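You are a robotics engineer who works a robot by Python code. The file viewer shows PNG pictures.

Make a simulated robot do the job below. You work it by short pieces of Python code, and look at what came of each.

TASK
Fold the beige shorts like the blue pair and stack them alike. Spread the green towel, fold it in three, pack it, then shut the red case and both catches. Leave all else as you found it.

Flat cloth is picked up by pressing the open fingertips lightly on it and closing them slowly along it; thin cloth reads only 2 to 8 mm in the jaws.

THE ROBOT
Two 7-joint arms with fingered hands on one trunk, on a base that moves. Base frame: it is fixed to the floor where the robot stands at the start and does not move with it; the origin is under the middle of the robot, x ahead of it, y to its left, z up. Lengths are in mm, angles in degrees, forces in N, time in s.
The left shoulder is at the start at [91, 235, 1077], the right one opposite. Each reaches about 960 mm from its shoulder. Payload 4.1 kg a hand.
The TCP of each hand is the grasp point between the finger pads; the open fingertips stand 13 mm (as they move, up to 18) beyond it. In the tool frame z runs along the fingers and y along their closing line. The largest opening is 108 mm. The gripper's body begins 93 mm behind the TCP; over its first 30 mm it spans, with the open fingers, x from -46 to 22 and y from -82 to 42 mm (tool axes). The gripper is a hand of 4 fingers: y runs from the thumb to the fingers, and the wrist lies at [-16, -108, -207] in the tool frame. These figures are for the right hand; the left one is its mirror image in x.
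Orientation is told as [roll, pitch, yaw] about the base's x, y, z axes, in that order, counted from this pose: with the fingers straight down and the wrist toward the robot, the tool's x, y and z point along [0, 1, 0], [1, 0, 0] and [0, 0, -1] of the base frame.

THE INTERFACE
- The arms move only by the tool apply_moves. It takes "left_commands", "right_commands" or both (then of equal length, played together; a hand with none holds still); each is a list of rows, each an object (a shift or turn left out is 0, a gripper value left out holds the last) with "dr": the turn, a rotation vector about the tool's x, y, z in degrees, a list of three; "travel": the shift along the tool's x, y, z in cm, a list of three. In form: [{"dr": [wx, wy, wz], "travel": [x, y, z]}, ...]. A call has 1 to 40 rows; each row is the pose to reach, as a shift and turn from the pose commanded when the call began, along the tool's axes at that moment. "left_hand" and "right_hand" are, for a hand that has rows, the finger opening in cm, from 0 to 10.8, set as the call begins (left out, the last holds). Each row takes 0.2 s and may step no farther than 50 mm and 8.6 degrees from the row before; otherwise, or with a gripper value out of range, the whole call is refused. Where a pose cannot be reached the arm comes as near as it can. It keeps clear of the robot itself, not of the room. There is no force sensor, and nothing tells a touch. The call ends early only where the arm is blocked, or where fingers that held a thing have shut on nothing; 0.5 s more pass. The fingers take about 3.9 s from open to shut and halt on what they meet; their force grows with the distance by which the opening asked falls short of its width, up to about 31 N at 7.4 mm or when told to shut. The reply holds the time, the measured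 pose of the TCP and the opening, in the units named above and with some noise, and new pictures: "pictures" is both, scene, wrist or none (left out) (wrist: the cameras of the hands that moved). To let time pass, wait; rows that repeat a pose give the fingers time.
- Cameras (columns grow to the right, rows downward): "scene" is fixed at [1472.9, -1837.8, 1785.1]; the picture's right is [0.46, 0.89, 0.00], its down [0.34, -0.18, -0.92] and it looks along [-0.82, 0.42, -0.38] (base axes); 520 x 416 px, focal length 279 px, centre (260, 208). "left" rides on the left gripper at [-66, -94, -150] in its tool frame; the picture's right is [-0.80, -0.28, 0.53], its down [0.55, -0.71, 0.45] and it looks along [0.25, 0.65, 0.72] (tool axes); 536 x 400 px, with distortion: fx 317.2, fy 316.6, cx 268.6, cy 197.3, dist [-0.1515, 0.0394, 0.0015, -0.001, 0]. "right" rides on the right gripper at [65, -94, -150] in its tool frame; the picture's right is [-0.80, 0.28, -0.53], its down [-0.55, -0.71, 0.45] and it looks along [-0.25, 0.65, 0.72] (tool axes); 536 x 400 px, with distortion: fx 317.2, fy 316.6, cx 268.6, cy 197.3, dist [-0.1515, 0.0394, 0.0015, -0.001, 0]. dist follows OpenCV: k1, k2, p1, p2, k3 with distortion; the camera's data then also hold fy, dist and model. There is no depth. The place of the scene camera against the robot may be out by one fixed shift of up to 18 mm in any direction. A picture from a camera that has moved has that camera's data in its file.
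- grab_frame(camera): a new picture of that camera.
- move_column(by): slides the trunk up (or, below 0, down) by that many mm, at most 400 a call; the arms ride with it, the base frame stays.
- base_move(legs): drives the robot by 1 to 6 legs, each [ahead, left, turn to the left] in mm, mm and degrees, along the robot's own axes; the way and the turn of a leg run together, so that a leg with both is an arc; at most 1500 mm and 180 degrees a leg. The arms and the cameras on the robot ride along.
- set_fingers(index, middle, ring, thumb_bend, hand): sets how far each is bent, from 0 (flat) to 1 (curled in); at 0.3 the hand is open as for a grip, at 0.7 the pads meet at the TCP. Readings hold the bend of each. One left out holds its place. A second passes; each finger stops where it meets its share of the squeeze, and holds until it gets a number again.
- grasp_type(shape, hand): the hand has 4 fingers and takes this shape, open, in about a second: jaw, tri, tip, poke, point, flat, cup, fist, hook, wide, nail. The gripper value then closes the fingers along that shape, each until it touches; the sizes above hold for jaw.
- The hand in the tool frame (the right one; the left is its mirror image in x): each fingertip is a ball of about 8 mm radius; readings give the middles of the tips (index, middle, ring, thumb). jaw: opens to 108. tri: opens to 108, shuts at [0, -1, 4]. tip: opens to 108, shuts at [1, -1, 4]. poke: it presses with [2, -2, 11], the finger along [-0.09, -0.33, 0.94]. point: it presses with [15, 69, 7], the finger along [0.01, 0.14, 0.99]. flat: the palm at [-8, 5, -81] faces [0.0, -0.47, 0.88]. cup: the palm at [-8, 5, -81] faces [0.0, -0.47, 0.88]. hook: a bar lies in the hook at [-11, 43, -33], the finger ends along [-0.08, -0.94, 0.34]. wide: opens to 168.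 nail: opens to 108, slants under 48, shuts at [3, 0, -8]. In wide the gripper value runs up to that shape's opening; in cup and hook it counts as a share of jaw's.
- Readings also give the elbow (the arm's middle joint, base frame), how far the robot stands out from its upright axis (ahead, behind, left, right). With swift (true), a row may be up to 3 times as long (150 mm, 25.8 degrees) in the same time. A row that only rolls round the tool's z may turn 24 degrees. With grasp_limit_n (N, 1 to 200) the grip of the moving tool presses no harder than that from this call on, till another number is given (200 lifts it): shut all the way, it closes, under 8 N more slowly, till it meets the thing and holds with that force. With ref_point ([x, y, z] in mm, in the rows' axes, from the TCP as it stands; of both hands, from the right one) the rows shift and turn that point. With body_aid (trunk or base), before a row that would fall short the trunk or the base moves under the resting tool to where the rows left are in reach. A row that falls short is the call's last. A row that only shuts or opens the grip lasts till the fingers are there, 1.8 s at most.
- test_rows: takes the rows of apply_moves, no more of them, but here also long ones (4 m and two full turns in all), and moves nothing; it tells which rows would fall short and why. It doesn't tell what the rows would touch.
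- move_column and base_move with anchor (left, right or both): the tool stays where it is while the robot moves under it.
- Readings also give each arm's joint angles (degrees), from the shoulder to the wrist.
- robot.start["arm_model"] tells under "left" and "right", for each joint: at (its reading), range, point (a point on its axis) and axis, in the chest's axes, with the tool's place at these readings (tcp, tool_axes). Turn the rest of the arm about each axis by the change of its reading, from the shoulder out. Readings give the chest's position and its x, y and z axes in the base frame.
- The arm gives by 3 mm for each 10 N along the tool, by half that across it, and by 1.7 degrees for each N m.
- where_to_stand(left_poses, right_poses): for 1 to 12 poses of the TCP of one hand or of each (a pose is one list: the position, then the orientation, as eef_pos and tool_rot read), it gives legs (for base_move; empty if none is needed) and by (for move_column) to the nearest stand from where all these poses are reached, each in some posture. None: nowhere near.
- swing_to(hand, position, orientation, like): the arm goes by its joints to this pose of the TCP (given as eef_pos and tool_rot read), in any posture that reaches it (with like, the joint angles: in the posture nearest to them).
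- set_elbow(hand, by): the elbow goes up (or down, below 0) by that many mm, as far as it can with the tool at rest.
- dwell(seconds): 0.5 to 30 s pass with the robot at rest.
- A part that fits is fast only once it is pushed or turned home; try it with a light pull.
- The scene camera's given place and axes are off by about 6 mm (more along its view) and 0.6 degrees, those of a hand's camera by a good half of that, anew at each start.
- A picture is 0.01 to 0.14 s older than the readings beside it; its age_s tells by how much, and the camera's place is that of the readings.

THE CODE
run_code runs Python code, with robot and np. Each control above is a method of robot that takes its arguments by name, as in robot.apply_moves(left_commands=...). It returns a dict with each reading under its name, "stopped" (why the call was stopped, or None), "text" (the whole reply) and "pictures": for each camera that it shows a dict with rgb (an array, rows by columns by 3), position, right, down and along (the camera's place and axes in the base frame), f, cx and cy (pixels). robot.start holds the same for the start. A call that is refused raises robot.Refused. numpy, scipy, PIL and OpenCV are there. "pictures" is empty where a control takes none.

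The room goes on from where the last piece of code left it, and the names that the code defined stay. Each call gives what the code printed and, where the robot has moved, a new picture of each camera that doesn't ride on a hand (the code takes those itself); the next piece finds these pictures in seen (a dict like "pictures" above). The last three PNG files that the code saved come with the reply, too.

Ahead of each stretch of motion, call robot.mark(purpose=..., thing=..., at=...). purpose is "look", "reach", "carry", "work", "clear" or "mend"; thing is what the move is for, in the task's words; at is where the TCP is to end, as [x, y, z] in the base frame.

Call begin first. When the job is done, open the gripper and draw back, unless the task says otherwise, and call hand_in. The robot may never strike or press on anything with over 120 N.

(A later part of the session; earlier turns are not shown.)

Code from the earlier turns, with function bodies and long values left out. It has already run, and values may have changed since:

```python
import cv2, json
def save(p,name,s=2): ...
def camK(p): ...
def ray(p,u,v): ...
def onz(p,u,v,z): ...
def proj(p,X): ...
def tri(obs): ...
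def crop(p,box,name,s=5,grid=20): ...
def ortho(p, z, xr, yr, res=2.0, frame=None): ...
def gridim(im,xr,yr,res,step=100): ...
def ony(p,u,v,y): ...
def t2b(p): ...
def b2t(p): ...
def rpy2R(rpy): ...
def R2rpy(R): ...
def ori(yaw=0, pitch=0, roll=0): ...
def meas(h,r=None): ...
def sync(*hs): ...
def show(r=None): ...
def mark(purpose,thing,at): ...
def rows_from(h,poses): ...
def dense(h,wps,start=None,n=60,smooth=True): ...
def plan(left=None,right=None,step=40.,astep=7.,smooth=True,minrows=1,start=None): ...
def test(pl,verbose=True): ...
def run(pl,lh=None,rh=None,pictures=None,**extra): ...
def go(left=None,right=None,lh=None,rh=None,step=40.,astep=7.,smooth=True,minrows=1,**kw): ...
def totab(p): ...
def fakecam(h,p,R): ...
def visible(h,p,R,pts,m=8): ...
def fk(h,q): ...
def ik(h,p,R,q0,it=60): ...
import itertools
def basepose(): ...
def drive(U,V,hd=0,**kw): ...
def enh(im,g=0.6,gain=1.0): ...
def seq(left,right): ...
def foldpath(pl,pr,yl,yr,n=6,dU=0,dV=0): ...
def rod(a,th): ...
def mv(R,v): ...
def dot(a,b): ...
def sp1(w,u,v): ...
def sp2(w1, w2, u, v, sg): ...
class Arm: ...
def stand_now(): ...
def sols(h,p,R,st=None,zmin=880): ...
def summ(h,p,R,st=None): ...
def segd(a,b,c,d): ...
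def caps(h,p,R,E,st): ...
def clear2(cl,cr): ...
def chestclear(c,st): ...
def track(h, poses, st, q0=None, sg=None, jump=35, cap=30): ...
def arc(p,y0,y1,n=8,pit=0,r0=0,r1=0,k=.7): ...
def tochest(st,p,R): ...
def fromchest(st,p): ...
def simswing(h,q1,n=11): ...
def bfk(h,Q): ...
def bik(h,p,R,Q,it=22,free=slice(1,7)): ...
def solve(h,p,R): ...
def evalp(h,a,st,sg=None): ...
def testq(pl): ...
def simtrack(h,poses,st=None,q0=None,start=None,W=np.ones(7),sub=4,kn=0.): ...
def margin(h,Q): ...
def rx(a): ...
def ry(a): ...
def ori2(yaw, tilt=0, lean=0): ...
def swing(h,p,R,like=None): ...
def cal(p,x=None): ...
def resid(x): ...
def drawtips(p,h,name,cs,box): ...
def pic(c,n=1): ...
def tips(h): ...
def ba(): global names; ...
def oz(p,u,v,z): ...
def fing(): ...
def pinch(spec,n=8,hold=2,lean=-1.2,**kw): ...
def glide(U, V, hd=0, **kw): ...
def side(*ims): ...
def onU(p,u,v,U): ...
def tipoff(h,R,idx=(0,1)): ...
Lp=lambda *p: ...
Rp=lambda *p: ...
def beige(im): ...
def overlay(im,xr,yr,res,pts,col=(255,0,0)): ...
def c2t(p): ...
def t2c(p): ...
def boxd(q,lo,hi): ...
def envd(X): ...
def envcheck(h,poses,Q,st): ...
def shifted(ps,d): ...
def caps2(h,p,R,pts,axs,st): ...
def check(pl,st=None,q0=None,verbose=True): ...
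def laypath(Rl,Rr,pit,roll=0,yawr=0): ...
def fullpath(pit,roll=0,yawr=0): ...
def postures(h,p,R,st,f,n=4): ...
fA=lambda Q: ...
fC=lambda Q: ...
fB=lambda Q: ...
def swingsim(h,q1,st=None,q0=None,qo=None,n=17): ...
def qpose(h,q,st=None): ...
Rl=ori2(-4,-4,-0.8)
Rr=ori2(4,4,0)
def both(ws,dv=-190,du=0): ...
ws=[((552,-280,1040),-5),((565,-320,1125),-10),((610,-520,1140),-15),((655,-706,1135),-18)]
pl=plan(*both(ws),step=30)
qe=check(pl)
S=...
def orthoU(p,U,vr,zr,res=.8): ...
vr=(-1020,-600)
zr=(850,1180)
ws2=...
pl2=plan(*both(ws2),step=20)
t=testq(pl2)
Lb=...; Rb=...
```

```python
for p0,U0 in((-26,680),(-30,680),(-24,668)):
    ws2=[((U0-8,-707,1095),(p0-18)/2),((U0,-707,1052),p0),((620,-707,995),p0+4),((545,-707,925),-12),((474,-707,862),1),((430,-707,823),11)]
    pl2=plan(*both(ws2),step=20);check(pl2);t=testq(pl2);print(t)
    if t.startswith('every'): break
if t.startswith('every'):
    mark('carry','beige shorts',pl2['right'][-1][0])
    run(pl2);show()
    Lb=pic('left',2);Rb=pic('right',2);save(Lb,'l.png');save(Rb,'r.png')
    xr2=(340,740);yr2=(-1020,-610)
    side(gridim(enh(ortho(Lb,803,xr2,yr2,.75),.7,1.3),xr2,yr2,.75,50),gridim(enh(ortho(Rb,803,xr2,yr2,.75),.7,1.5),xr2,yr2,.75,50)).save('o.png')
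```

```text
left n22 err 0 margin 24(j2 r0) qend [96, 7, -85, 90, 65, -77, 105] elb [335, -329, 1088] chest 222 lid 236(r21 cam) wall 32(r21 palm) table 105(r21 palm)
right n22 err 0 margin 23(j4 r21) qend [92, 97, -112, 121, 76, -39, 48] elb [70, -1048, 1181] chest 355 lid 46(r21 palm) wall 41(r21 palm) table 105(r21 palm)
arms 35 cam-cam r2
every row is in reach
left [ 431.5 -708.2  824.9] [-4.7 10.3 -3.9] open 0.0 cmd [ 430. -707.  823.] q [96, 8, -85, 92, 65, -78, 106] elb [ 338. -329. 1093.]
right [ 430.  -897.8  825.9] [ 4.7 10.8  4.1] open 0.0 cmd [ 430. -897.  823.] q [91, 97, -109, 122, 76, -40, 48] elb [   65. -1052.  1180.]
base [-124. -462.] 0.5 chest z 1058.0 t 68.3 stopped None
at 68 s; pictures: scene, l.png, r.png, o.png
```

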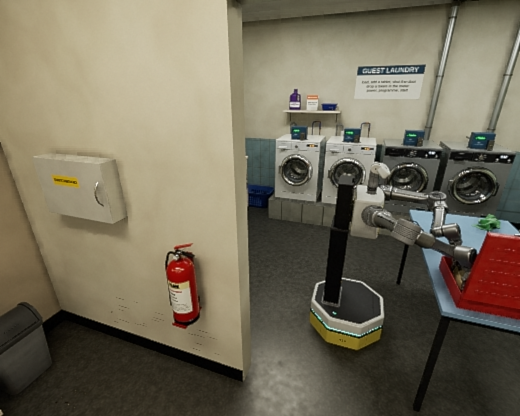

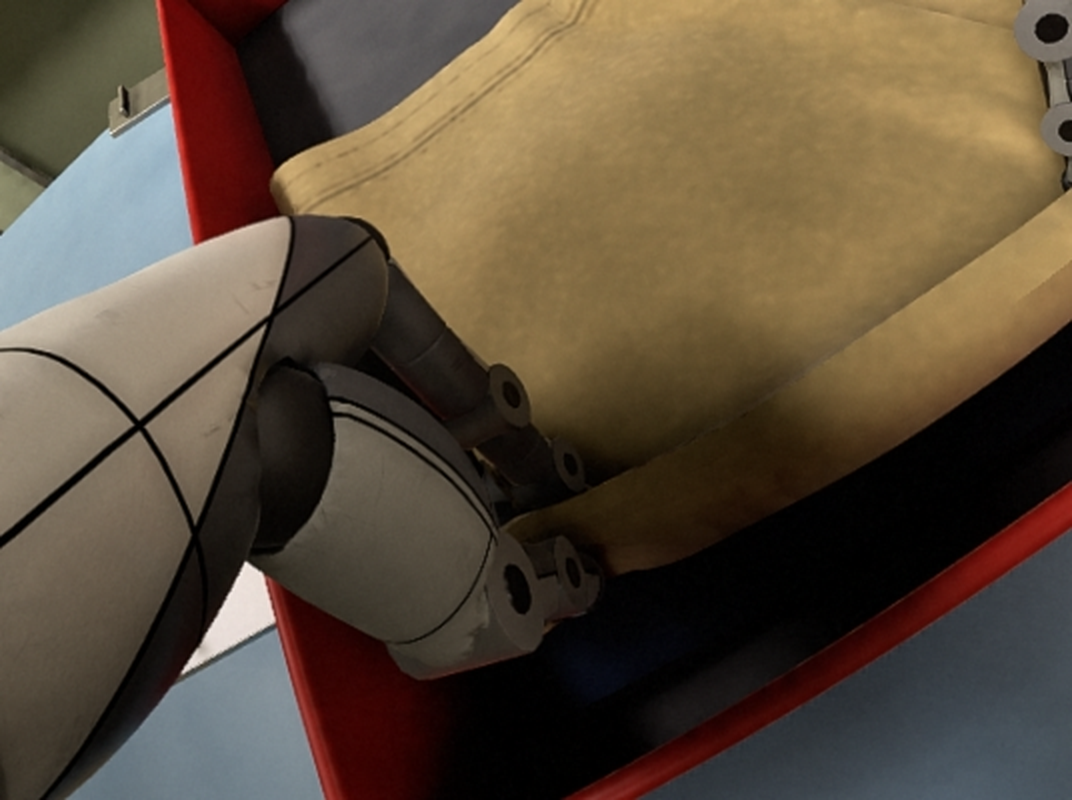

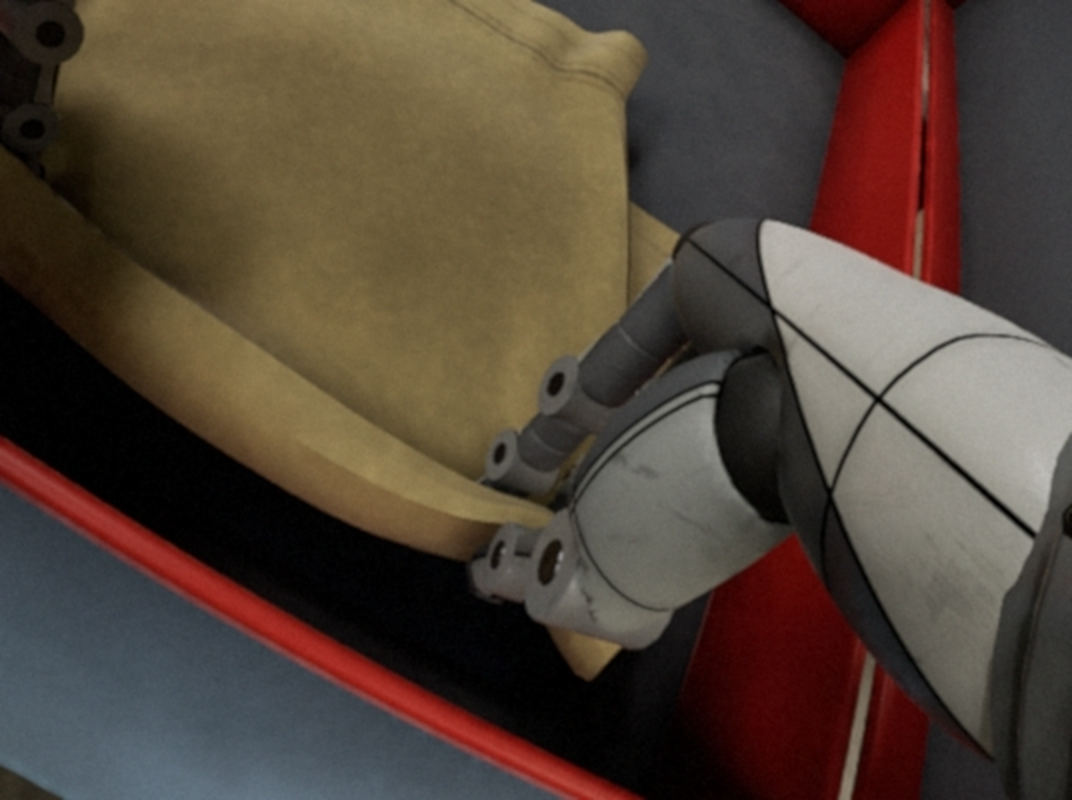

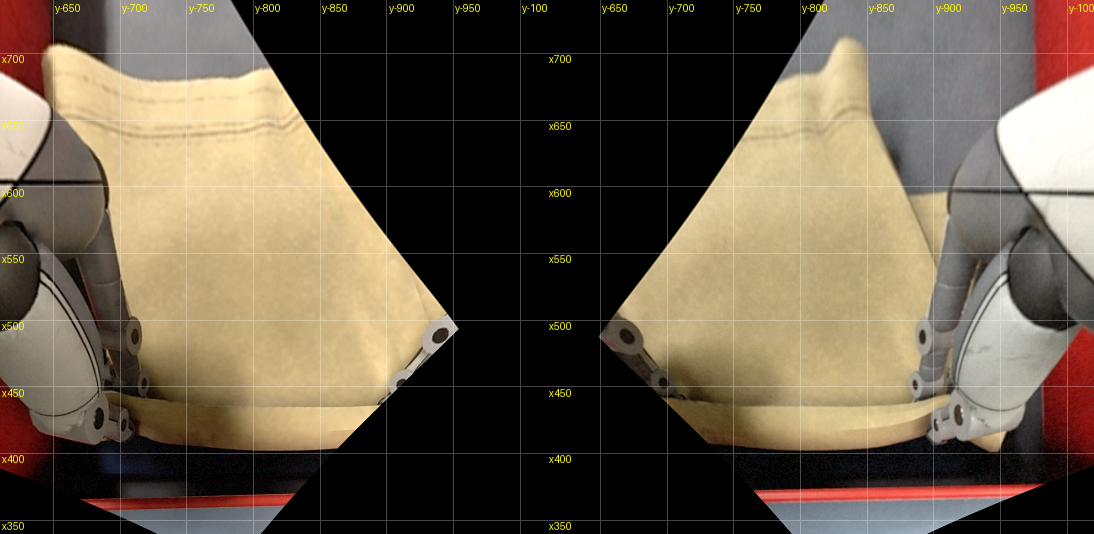

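```python
mark('carry','beige shorts',(419,-898,822))
go(*both([((419,-708,822),11)]),step=6);show()
mark('clear','beige shorts',(430,-880,960))
a=plan(*both([((417,-708,823),11)]),minrows=4)
b=plan([((421,-708,850),ry(11)@Rl),((426,-700,900),ry(11)@Rl),((430,-660,975),ry(11)@ori2(-15))],[((421,-898,850),ry(11)@Rr),((426,-895,900),ry(11)@Rr),((430,-870,975),ry(11)@ori2(-5))],step=20,start={h:a[h][-1] for h in a})
pl={h:a[h]+b[h] for h in a};check(pl);t=testq(pl);print(t)
if t.startswith('every'):
    run(pl,lh=2.6,rh=2.6);show()
    Lb=pic('left',2);Rb=pic('right',2);save(Lb,'l.png');save(Rb,'r.png')
    side(gridim(enh(ortho(Lb,805,xr2,yr2,.75),.7,1.3),xr2,yr2,.75,50),gridim(enh(ortho(Rb,805,xr2,yr2,.75),.7,1.5),xr2,yr2,.75,50)).save('o.png')
```

```text
left [ 420.9 -709.5  824.3] [-4.7 10.3 -3.9] open 0.0 cmd [ 419. -708.  822.] q [96, 8, -85, 93, 64, -79, 107] elb [ 337. -329. 1093.]
right [ 418.9 -898.7  825.3] [ 4.7 10.8  4.1] open 0.0 cmd [ 419. -898.  822.] q [90, 99, -109, 124, 74, -40, 49] elb [   55. -1055.  1180.]
base [-124. -462.] 0.5 chest z 1057.7 t 69.3 stopped None
left n13 err 0 margin 30(j2 r0) qend [105, 19, -74, 97, 78, -82, 87] elb [333, -275, 1177] chest 233 lid 235(r0 cam) wall 31(r0 palm) table 105(r0 palm)
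right n13 err 0 margin 19(j4 r12) qend [107, 98, -100, 125, 86, -66, 54] elb [60, -1040, 1213] chest 316 lid 45(r0 palm) wall 34(r3 palm) table 105(r0 palm)
arms 35 cam-cam r0
every row is in reach
left [ 431.1 -660.3  974.7] [ -3.   10.8 -15.1] open 22.3 cmd [ 430. -660.  975.] q [104, 20, -73, 99, 78, -83, 88] elb [ 336. -273. 1178.]
right [ 429.1 -869.2  975.6] [-1.1 11.  -5.3] open 23.1 cmd [ 430. -870.  975.] q [107, 98, -100, 126, 86, -66, 56] elb [   58. -1042.  1216.]
base [-124. -462.] 0.5 chest z 1058.0 t 73.7 stopped None
at 74 s; pictures: scene, l.png, r.png, o.png
```

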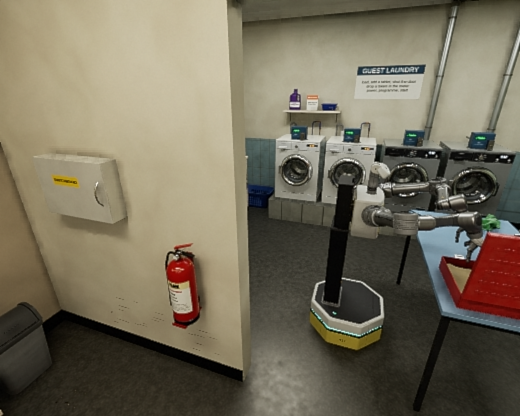

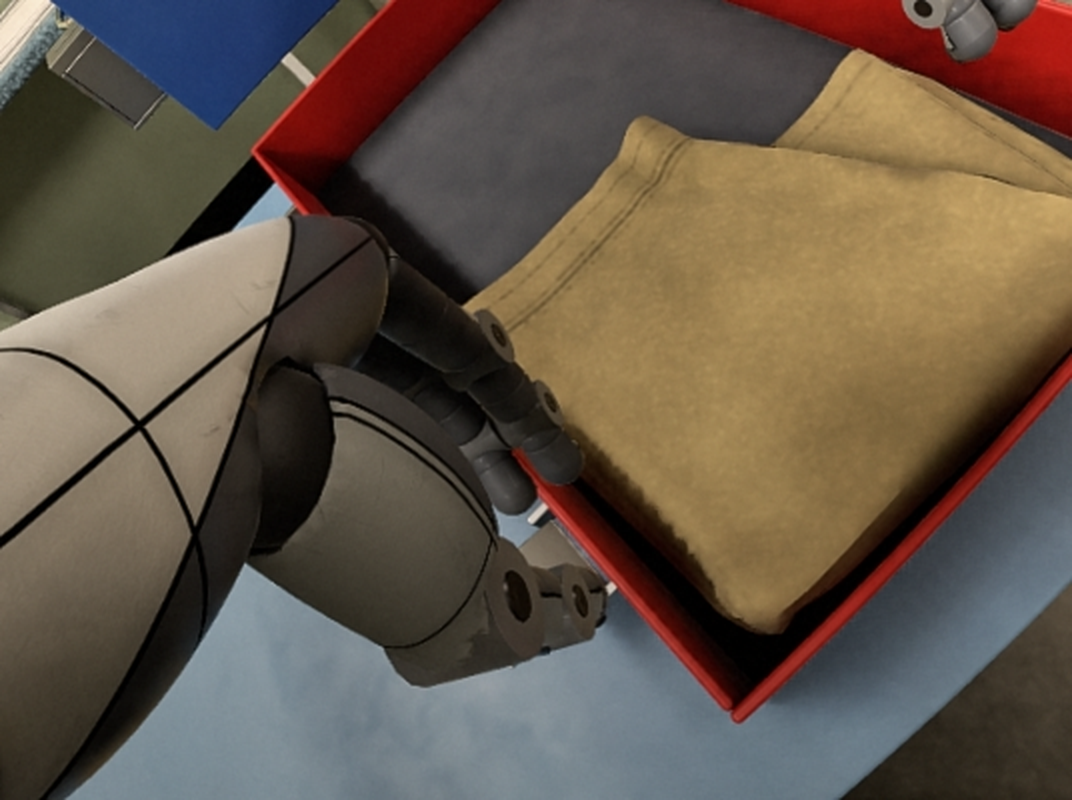

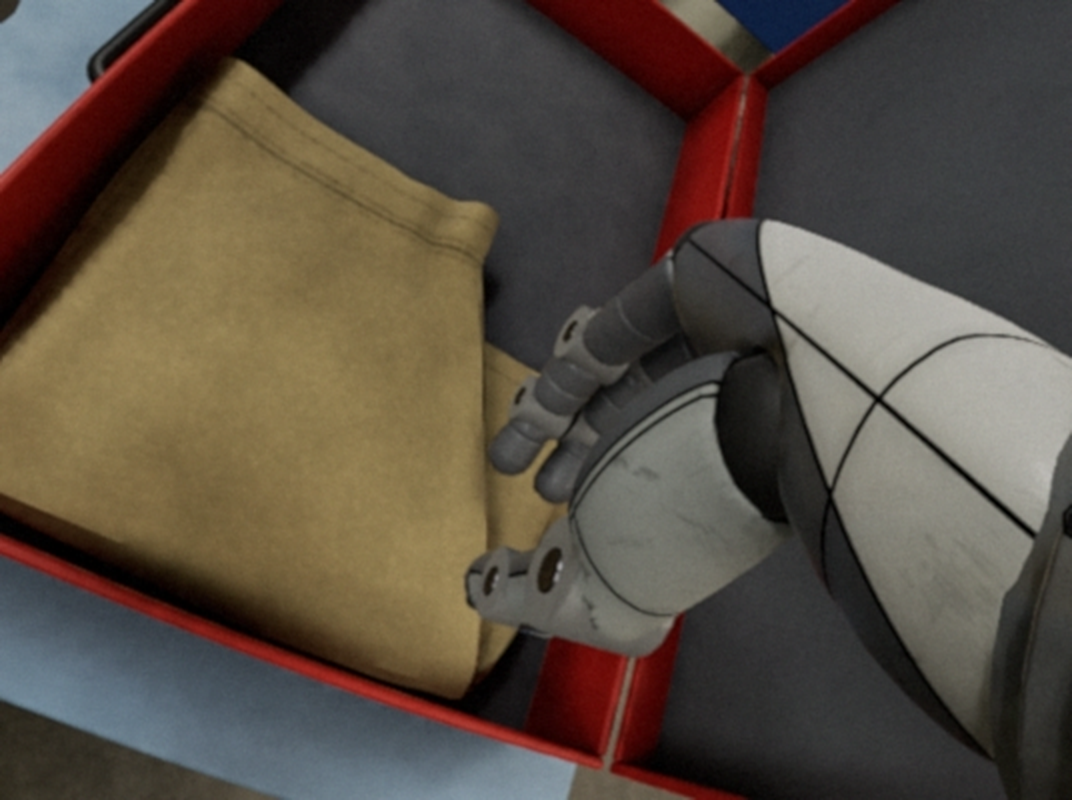

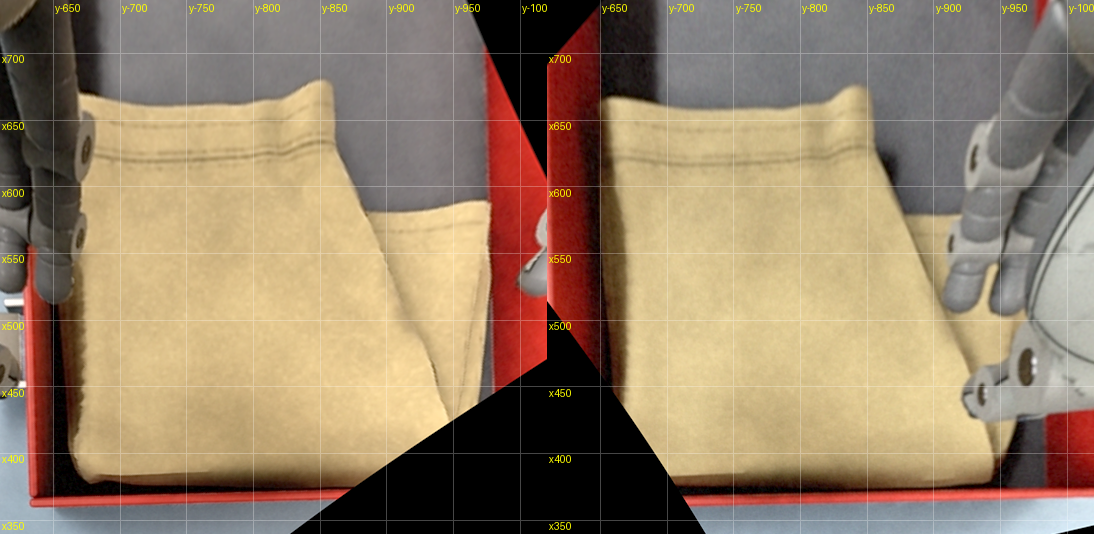

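```python
LS=Lb;RS=Rb
mark('reach','green towel',(700,150,1000))
glide(0,-90);show()
tw=np.array([(u,v,z) for u in np.linspace(710,970,5) for v in np.linspace(0,260,5) for z in(780,840)])
res=[]
for U,V,z,yaw,pit in itertools.product(range(600,850,50),range(0,350,50),(950,1000,1050),range(-60,31,15),(0,10,20)):
    R=ori(yaw,pit);res.append((round(visible('left',(U,V,z),R,tw).mean(),2),U,V,z,yaw,pit))
res.sort(key=lambda r:(-r[0],r[3]+abs(r[4])*.3+r[5]));print(res[:15])
res=[]
for U,V,z,yaw,pit in itertools.product(range(550,850,50),range(-300,0,50),(950,1000,1050),range(0,76,15),(0,10,20)):
    R=ori(yaw,pit);res.append((round(visible('right',(U,V,z),R,tw).mean(),2),U,V,z,yaw,pit))
res.sort(key=lambda r:(-r[0],r[3]-r[1]*.5-r[2]*.5+abs(r[4])*.3+r[5]));print(res[:15])
Lb=pic('left',2);Rb=pic('right',2);save(Lb,'l.png');save(Rb,'r.png')
```

```text
left [ 559.  -295.9  974.7] [ -3.   10.8 -15.5] open 22.3 cmd [ 559.  -295.9  974.7] q [104, 20, -73, 98, 78, -83, 88] elb [ 467.   93. 1178.]
right [ 555.2 -505.   976.1] [-1.1 11.  -5.6] open 23.1 cmd [ 555.2 -505.   976.1] q [107, 98, -100, 126, 86, -67, 56] elb [ 183. -676. 1216.]
base [  8. -96.] -0.5 chest z 1058.0 t 76.6 stopped None
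[(np.float64(1.0), 600, 250, 1000, 0, 0), (np.float64(1.0), 600, 200, 1000, 15, 0), (np.float64(1.0), 600, 300, 1000, -15, 0), (np.float64(1.0), 650, 300, 1000, -15, 0), (np.float64(1.0), 600, 150, 1000, 30, 0), (np.float64(1.0), 650, 150, 1000, 30, 0), (np.float64(1.0), 600, 250, 1050, 0, 0), (np.float64(1.0), 600, 200, 1050, 15, 0), (np.float64(1.0), 600, 300, 1050, -15, 0), (np.float64(1.0), 650, 150, 1050, 15, 0), (np.float64(1.0), 650, 300, 1050, -15, 0), (np.float64(1.0), 600, 100, 1050, 30, 0), (np.float64(1.0), 600, 150, 1050, 30, 0), (np.float64(1.0), 650, 100, 1050, 30, 0), (np.float64(1.0), 650, 150, 1050, 30, 0)]
[(np.float64(1.0), 800, -150, 1000, 45, 0), (np.float64(1.0), 800, -50, 1050, 45, 0), (np.float64(1.0), 650, -50, 1000, 15, 0), (np.float64(1.0), 750, -50, 1050, 30, 0), (np.float64(1.0), 800, -100, 1050, 45, 0), (np.float64(1.0), 600, -50, 1000, 15, 0), (np.float64(1.0), 700, -150, 1000, 30, 0), (np.float64(1.0), 800, -150, 1050, 45, 0), (np.float64(1.0), 750, -100, 1050, 30, 10), (np.float64(1.0), 550, -50, 1000, 15, 0), (np.float64(1.0), 650, -50, 1050, 15, 0), (np.float64(1.0), 650, -150, 1000, 30, 0), (np.float64(1.0), 800, -200, 1050, 45, 0), (np.float64(1.0), 650, -50, 1050, 15, 10), (np.float64(1.0), 600, -50, 1050, 15, 0)]
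at 77 s; pictures: scene, l.png, r.png
```

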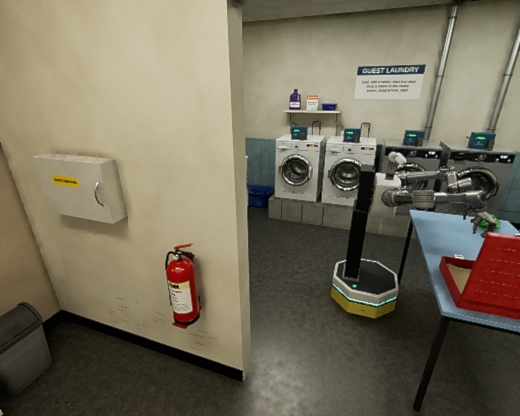

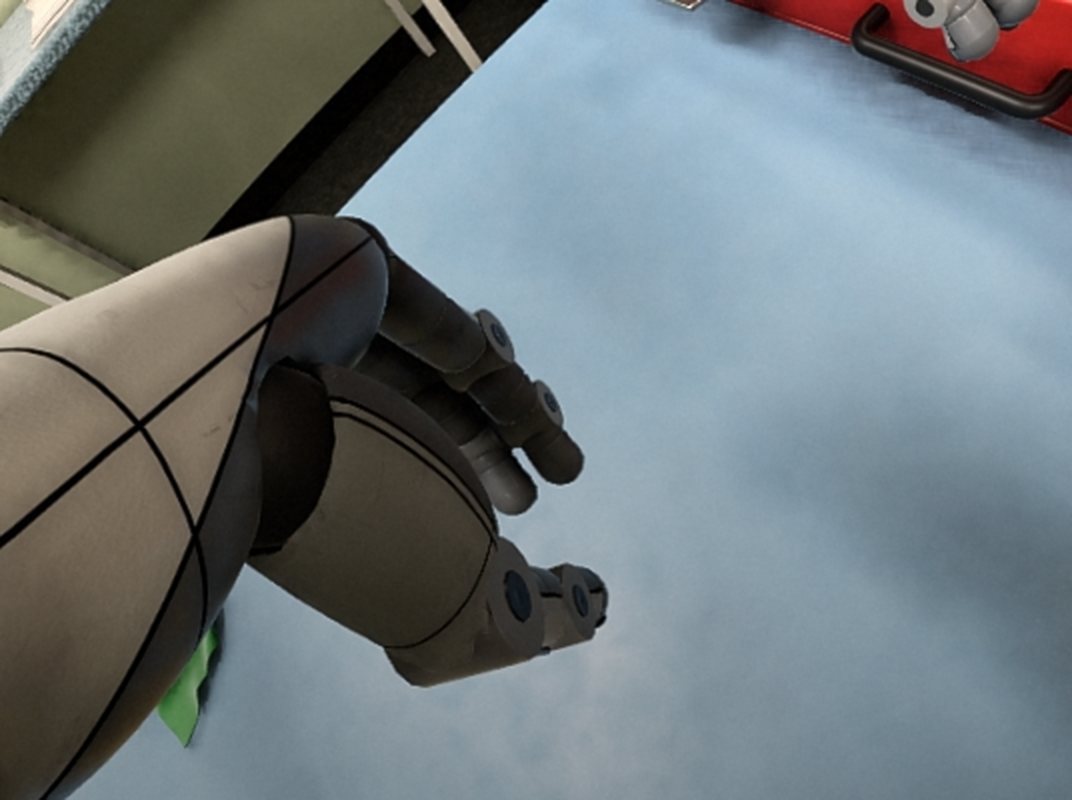

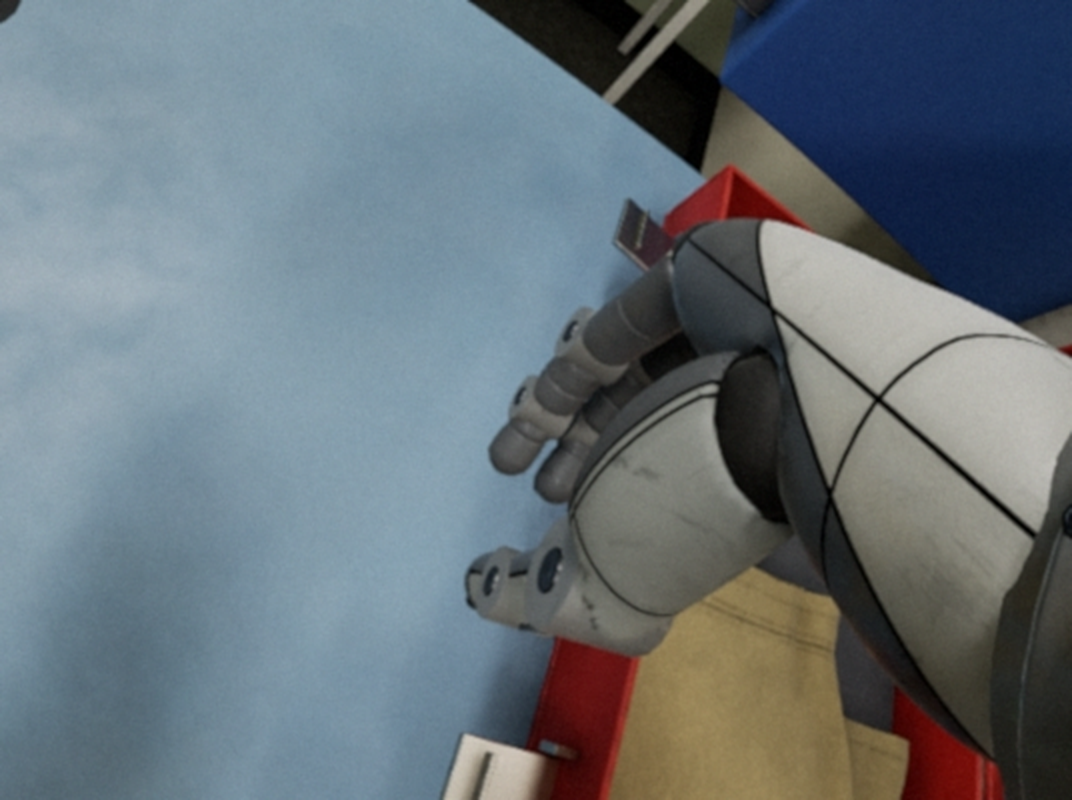

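```python
pl=plan([((640,0,990),ori(-20,8)),((710,270,970),ori(-25,5))],[((650,-330,975),ori(15,8)),((750,-100,960),ori(38,5))],step=48,astep=8);check(pl);t=testq(pl);print(t)
if t.startswith('every'):
    mark('reach','green towel',(710,270,970))
    run(pl,lh=4.5,rh=4.5);show()
    Lb=pic('left',3);Rb=pic('right',3);save(Lb,'l.png');save(Rb,'r.png')
```

```text
left n13 err 0 margin 30(j4 r5) qend [80, 77, -66, 96, 93, -64, 14] elb [318, 447, 1142] chest 259 lid 713(r0 cam) wall 415(r0 palm) table 253(r12 palm)
right n13 err 0 margin 20(j4 r0) qend [104, 39, -90, 84, 95, -52, 30] elb [451, -415, 1199] chest 300 lid 363(r0 upper) wall 220(r0 palm) table 243(r12 palm)
arms 64 cam-cam r0
every row is in reach
left [710.  271.2 969.5] [ -0.2   4.8 -24.9] open 40.1 cmd [710. 270. 970.] q [79, 77, -65, 97, 93, -64, 14] elb [ 313.  450. 1142.]
right [ 750.5 -100.4  960. ] [-0.1  5.  37.8] open 43.2 cmd [ 750. -100.  960.] q [104, 40, -90, 85, 94, -52, 31] elb [ 448. -419. 1203.]
base [  8. -96.] -0.6 chest z 1058.2 t 80.3 stopped None
at 80 s; pictures: scene, l.png, r.png
```

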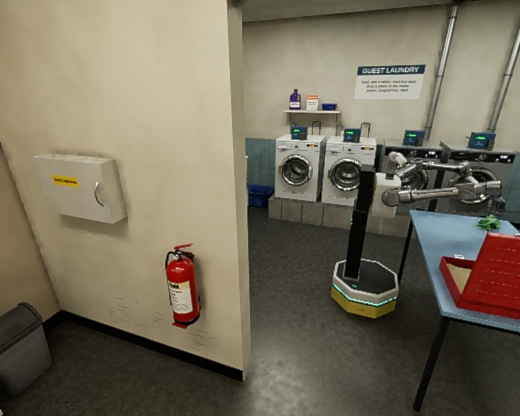

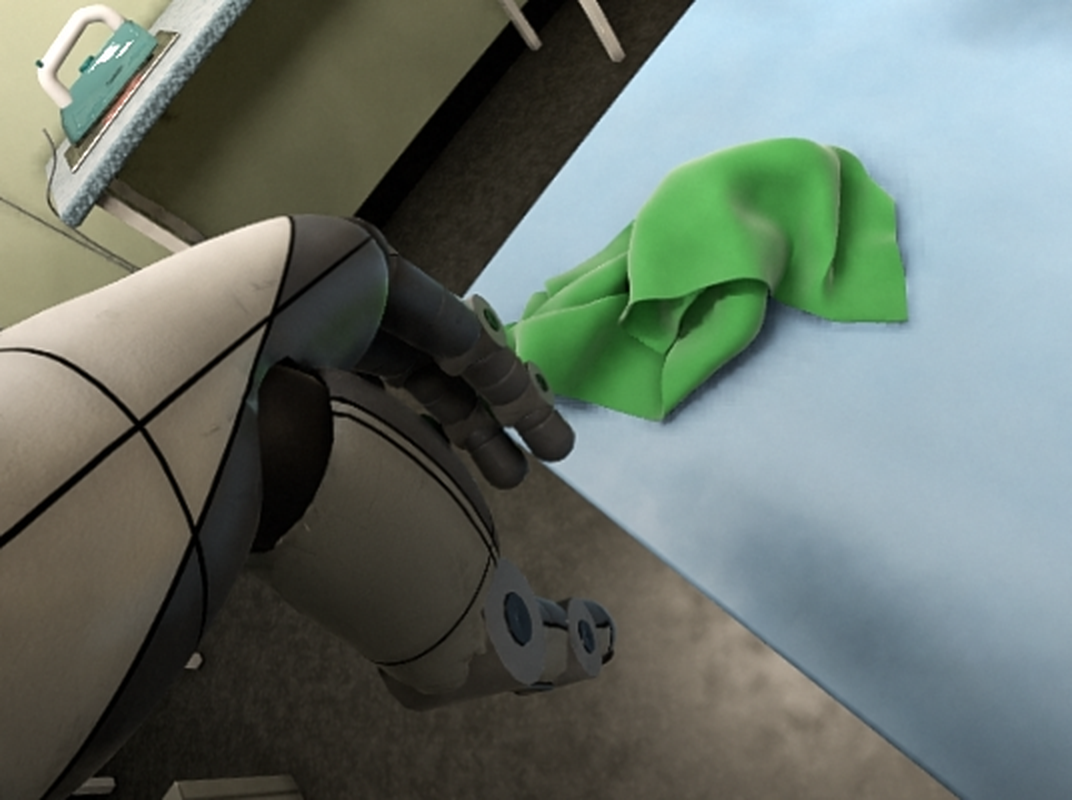

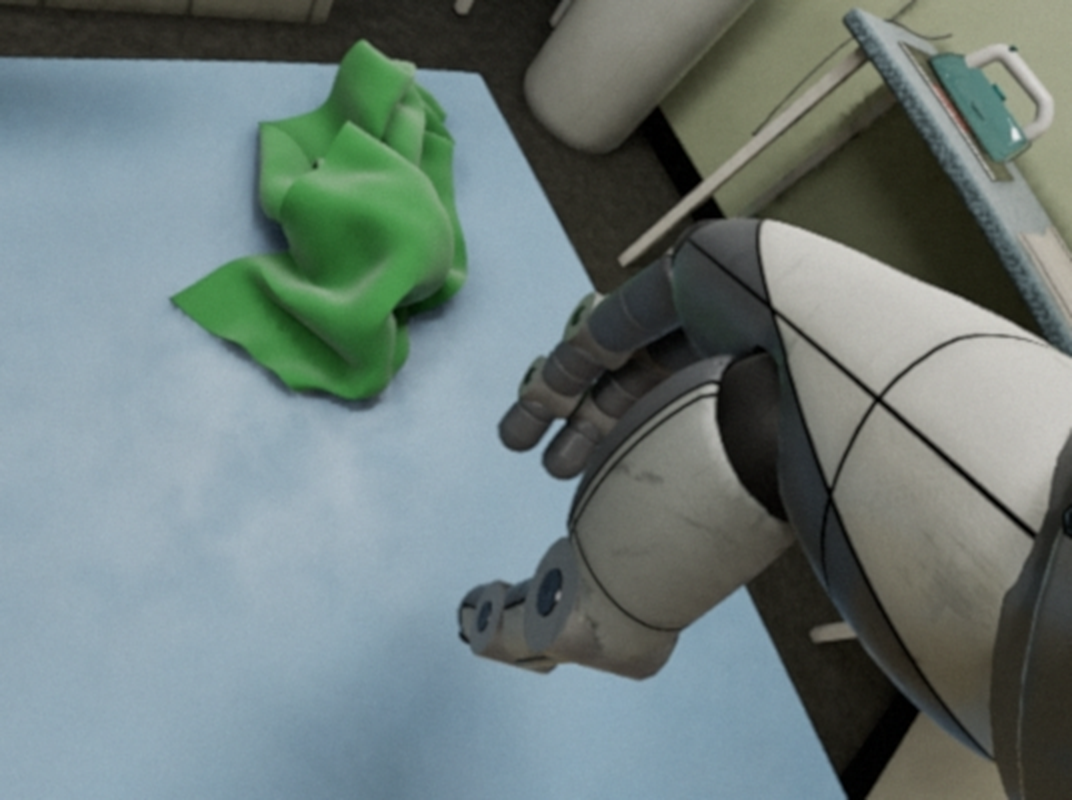

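```python
q=dict(Lb);q['rgb']=enh(Lb['rgb'],.9,1.2);crop(q,(245,55,465,220),'a.png',s=6)
q=dict(Rb);q['rgb']=enh(Rb['rgb'],.8,1.3);crop(q,(75,10,245,210),'b.png',s=6)
def T2(a,b,A=None,B=None):
    X,e=tri([(A or Lb,a[0]/2-.25,a[1]/2-.25),(B or Rb,b[0]/2-.25,b[1]/2-.25)]);return X.round(),round(e[0],1)
print('flat corner',T2((906,321),(171,298)))
print('top corner',T2((631,302),(349,122)))
print('left corner',T2((662,421),(260,123)))
print('fold',T2((768,283),(283,205)))
```

```text
flat corner (array([715.,  87., 780.]), 0.0)
top corner (array([839., 164., 830.]), 0.7)
left corner (array([804., 208., 781.]), 0.4)
fold (array([781., 114., 816.]), 0.7)
at 80 s; pictures: a.png, b.png
```

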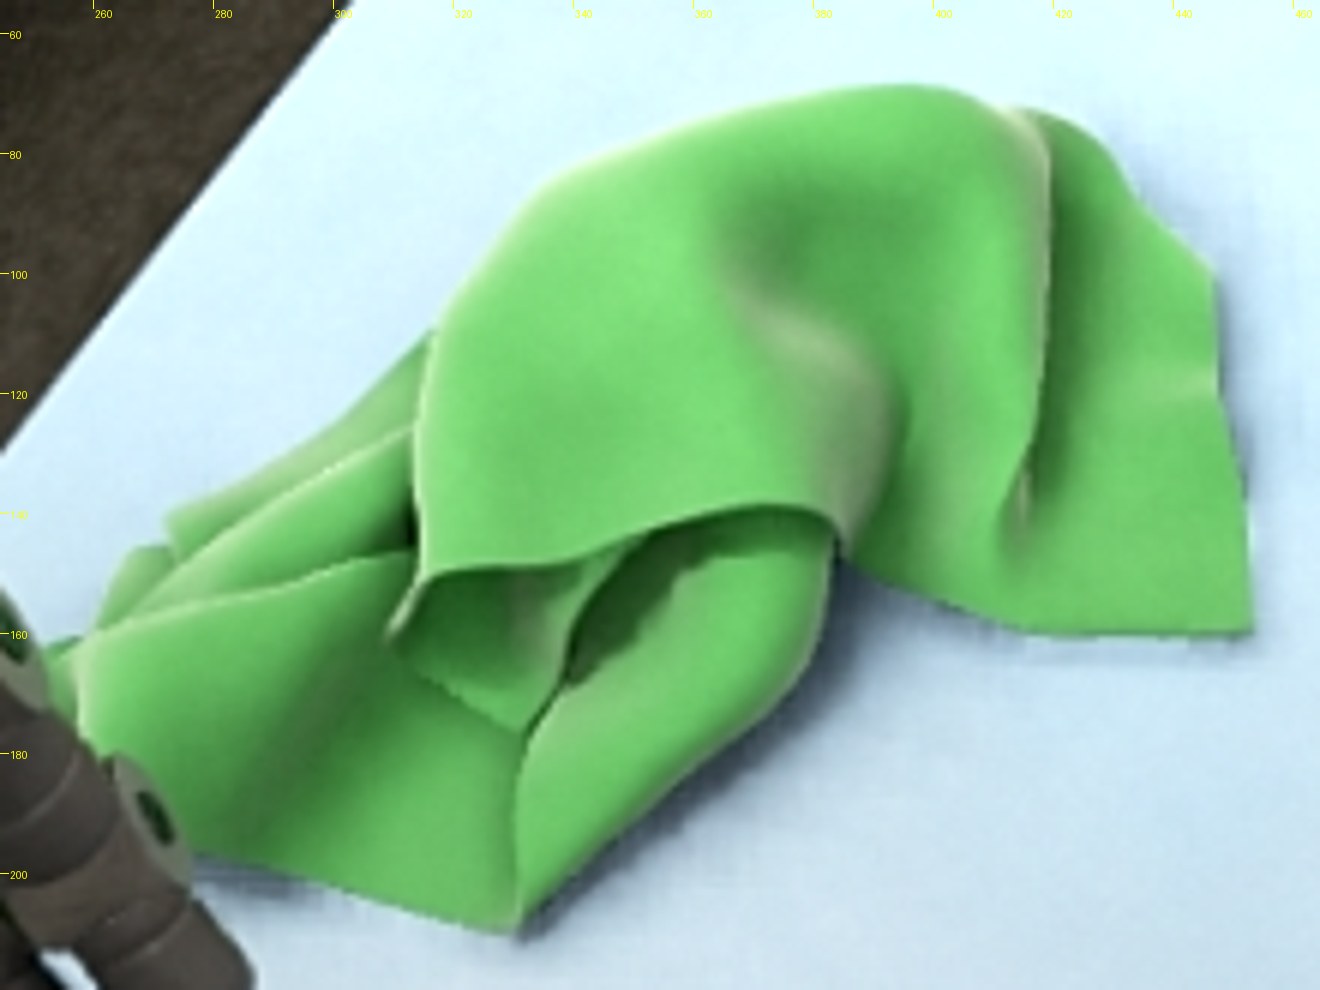

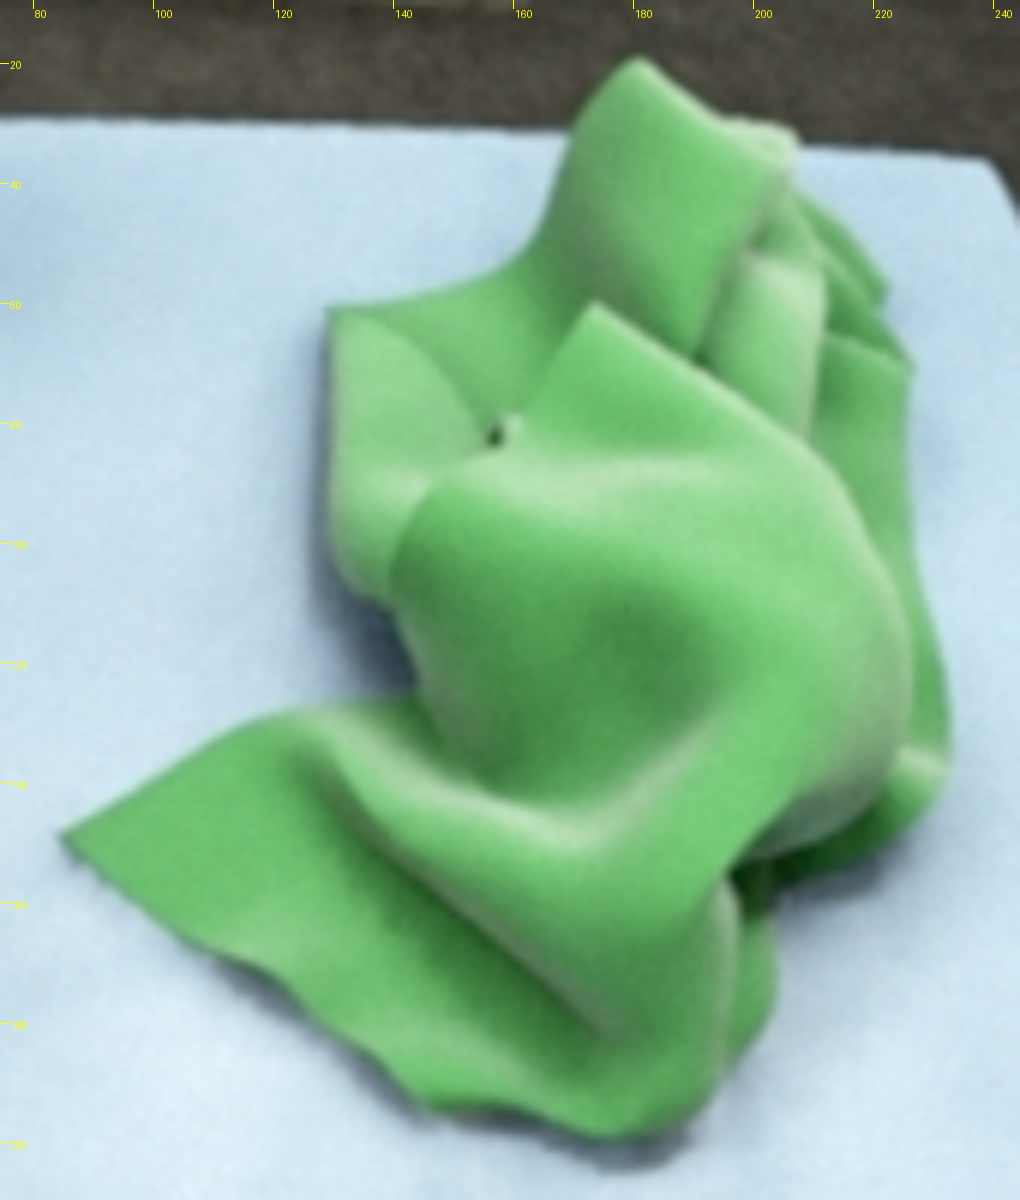

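```python
xr3=(660,1000);yr3=(-40,290)
side(gridim(ortho(Lb,782,xr3,yr3,.6),xr3,yr3,.6,50),gridim(enh(ortho(Rb,782,xr3,yr3,.6),.9,1.2),xr3,yr3,.6,50)).save('o.png')
print('B?',[onz(Lb,331,176,z).round() for z in(790,800,810)],onz(Lb,309,160,815).round())
```

```text
B? [array([827., 172., 790.]), array([821., 174., 800.]), array([814., 177., 810.])] [851. 173. 815.]
at 80 s; pictures: o.png
```

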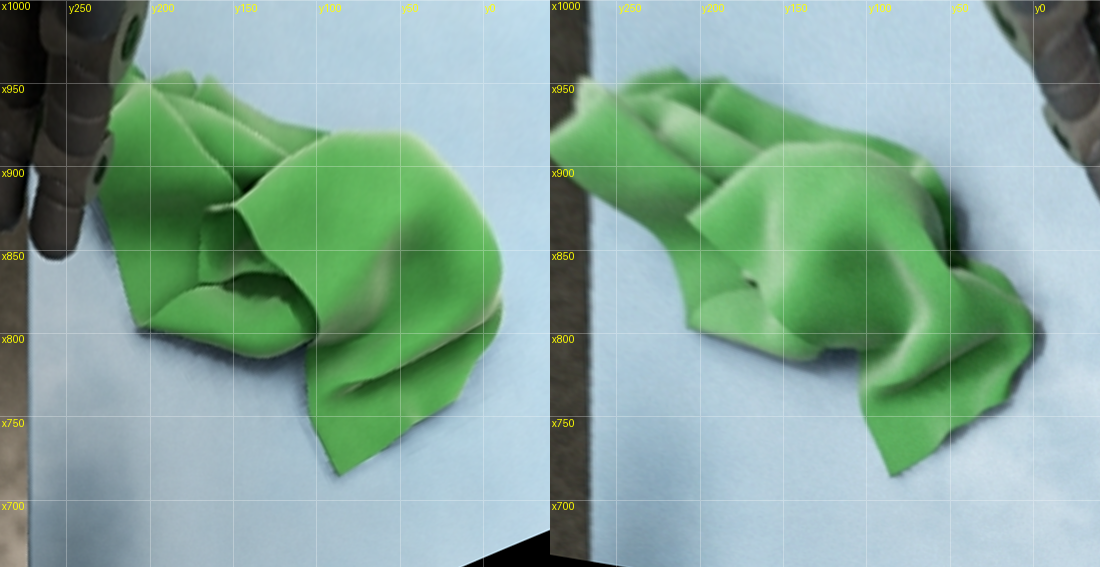

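```python
Rr=ori2(-12,2,-0.5)
pa=plan(right=[((745,30,890),ori(0,3)),((745,78,822),Rr)],step=35,astep=7)
b=plan(right=[((745,78,790),Rr)],step=9,start={'right':pa['right'][-1]});pa={'right':pa['right']+b['right']}
qe=check(pa);t=testq(pa);print(t)
for hang,pit,yw in(((660,-130,1330),-45,15),((700,-130,1330),-60,20)):
    pb=plan(right=[((738,65,860),Rr),((700,-20,1080),ori(0,-20)),(hang,ori(yw,pit))],start={'right':pa['right'][-1]},step=35)
    check(pb,q0=qe);print(proj(S,[hang,np.array(hang)-[0,0,300],np.array(hang)-[0,0,520]]))
```

```text
right n12 err 0 margin 26(j2 r11) qend [101, 3, -106, 63, 71, -62, 105] elb [457, -198, 1102] chest 262 lid 596(r0 upper) wall 352(r0 upper) table 71(r11 palm)
arms 59 fing-cam r8
every row is in reach
right n17 err 0 margin 29(j2 r0) qend [132, 63, -96, 114, 48, -54, 92] elb [304, -510, 1351] chest 234 lid 509(r16 upper) wall 397(r0 upper) table 105(r0 palm)
arms 64 fing-cam r0
[[492.89201056 167.05708259]
 [479.24102671 209.0121803 ]
 [470.20550348 236.78206594]]
right n17 err 0 margin 29(j2 r0) qend [121, 64, -96, 111, 17, -47, 107] elb [337, -528, 1304] chest 243 lid 479(r16 upper) wall 370(r16 upper) table 105(r0 palm)
arms 64 fing-cam r0
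[[500.22659861 167.5662968 ]
 [486.0552968  209.76066634]
 [476.68160647 237.67037842]]
at 80 s; pictures: scene
```

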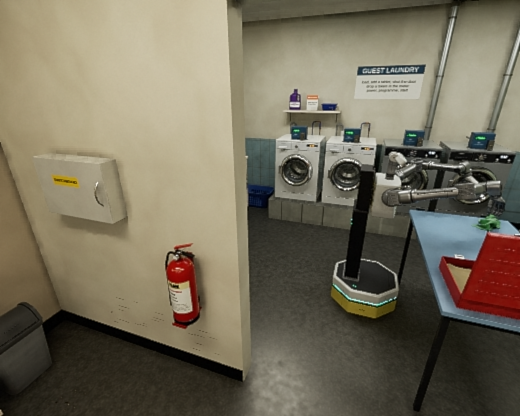

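```python
mark('reach','green towel',(745,78,790))
run(pa,rh=3.4);show();fing()
Lb=pic('left',2);Rb=pic('right',2);save(Lb,'l.png');save(Rb,'r.png')
```

```text
left [709.5 271.4 969.7] [ -0.2   4.8 -24.9] open 40.1 cmd [710. 270. 970.] q [79, 77, -65, 97, 92, -64, 15] elb [ 313.  449. 1143.]
right [745.   77.8 793.8] [  1.9  -0.3 -12.1] open 33.5 cmd [745.  78. 790.] q [100, 5, -105, 64, 70, -64, 105] elb [ 458. -204. 1104.]
base [  8. -96.] -0.6 chest z 1058.7 t 83.2 stopped None
left [0.54, 0.53, 0.53, 0.55] [[-8.2, 29.8, 5.0], [9.9, 30.2, 4.5], [27.2, 29.5, 1.2], [3.5, -30.6, 4.4]] z [962.3 962.7 965.9 967.9]
right [0.58, 0.58, 0.57, 0.58] [[8.3, 23.7, 4.2], [-9.8, 24.5, 3.7], [-27.6, 26.4, 1.5], [-1.5, -25.2, 2.9]] z [790.  789.9 791.5 790.7]
at 83 s; pictures: scene, l.png, r.png
```

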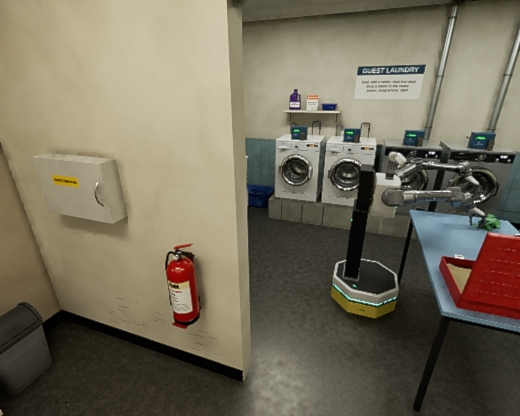

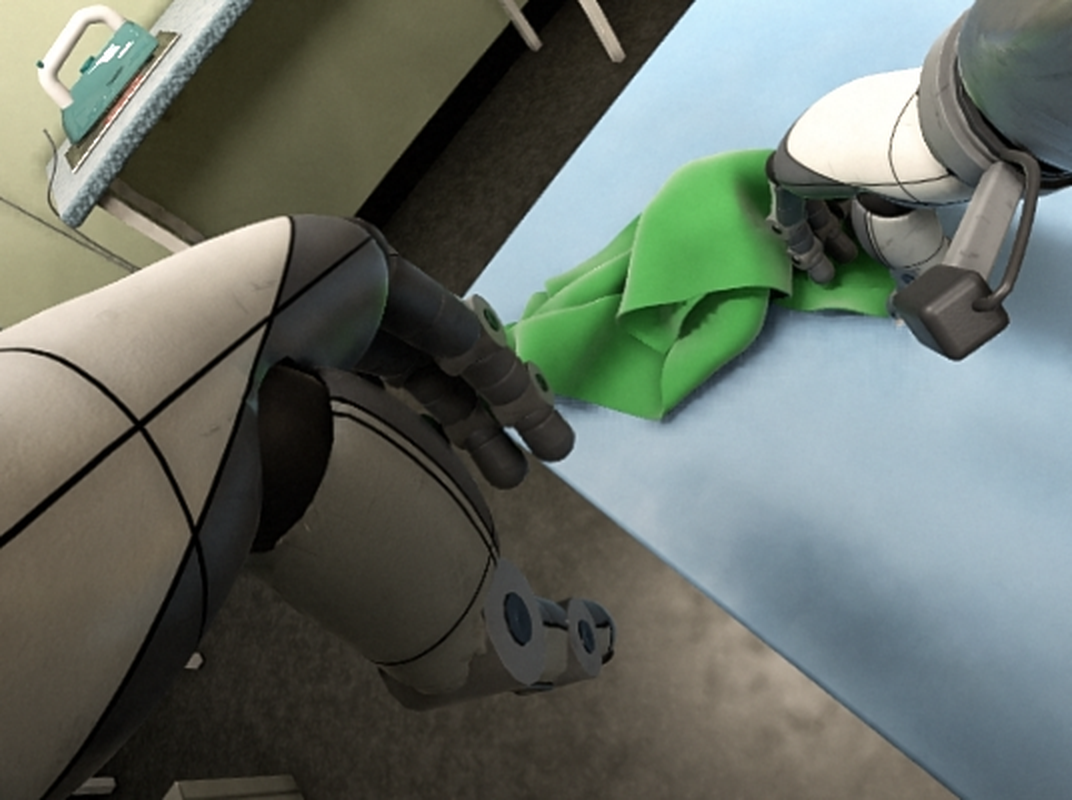

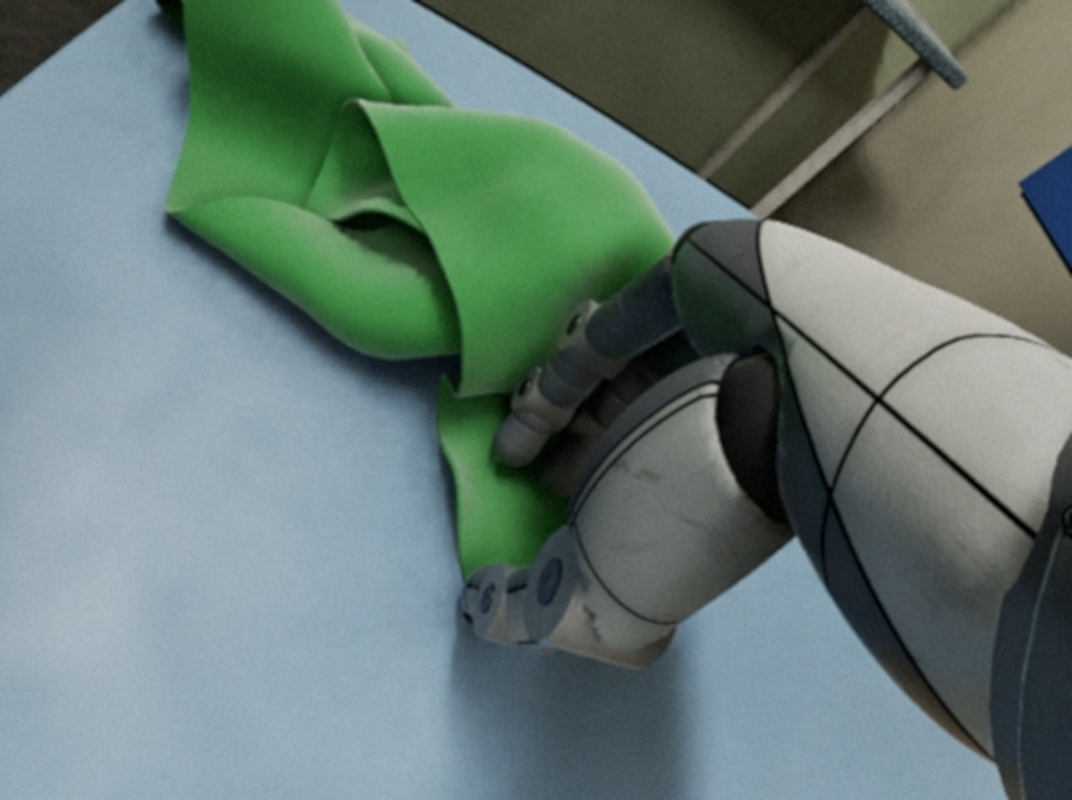

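```python
mark('work','green towel',(745,78,790))
pinch({'right':8},n=6,hold=1,lean=0);show();fing()
Rl=rx(-35)@ori(-70)
print('left z',Rl[:,2].round(2))
pb=plan(left=[((708,272,972),ori(-28,5)),((690,262,1000),rx(-15)@ori(-50)),((650,230,1030),Rl)],right=[((742,62,860),Rr),((705,-25,1080),ori(0,-20)),((670,-130,1310),ori(15,-45))],step=28)
check(pb);t=testq(pb);print(t)
print(visible('left',(650,230,1030),Rl,[(670,-130,z) for z in range(780,1320,60)]),proj(fakecam('left',(650,230,1030),Rl),[(670,-130,z) for z in range(780,1320,120)]).round())
Rb=pic('right',2);save(Rb,'r.png')
```

```text
left [709.9 271.2 969.6] [ -0.2   4.8 -24.9] open 40.1 cmd [710. 270. 970.] q [79, 77, -65, 97, 92, -64, 15] elb [ 313.  449. 1143.]
right [753.8  76.1 794.2] [  2.   -0.5 -12.2] open 0.0 cmd [752.8  76.3 790. ] q [100, 4, -105, 62, 70, -63, 103] elb [ 458. -201. 1100.]
base [  8. -96.] -0.6 chest z 1058.5 t 85.1 stopped None
left [0.54, 0.53, 0.53, 0.55] [[-8.2, 29.8, 5.0], [9.9, 30.2, 4.5], [27.2, 29.5, 1.2], [3.5, -30.6, 4.4]] z [962.2 962.6 965.8 967.8]
right [0.7, 0.71, 0.72, 0.7] [[8.9, 4.2, 4.5], [-10.1, 4.3, 4.0], [-27.5, -0.1, 1.1], [0.8, -6.8, 3.3]] z [790.1 789.9 792.1 790.9]
left z [ 0.   -0.57 -0.82]
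left n21 err 0 margin 15(j5 r20) qend [60, 78, -37, 81, 149, -71, -49] elb [293, 471, 1086] chest 378 lid 1138(r0 upper) wall 797(r0 upper) table 254(r0 palm)
right n21 err 0 margin 28(j2 r0) qend [128, 62, -95, 115, 45, -55, 93] elb [319, -513, 1336] chest 238 lid 501(r20 upper) wall 391(r20 upper) table 98(r0 palm)
arms 67 fing-cam r0
every row is in reach
[ True  True  True  True  True  True  True  True False] [[380. 250.]
 [358. 194.]
 [332. 130.]
 [301.  59.]
 [267. -15.]]
at 86 s; pictures: scene, r.png
```

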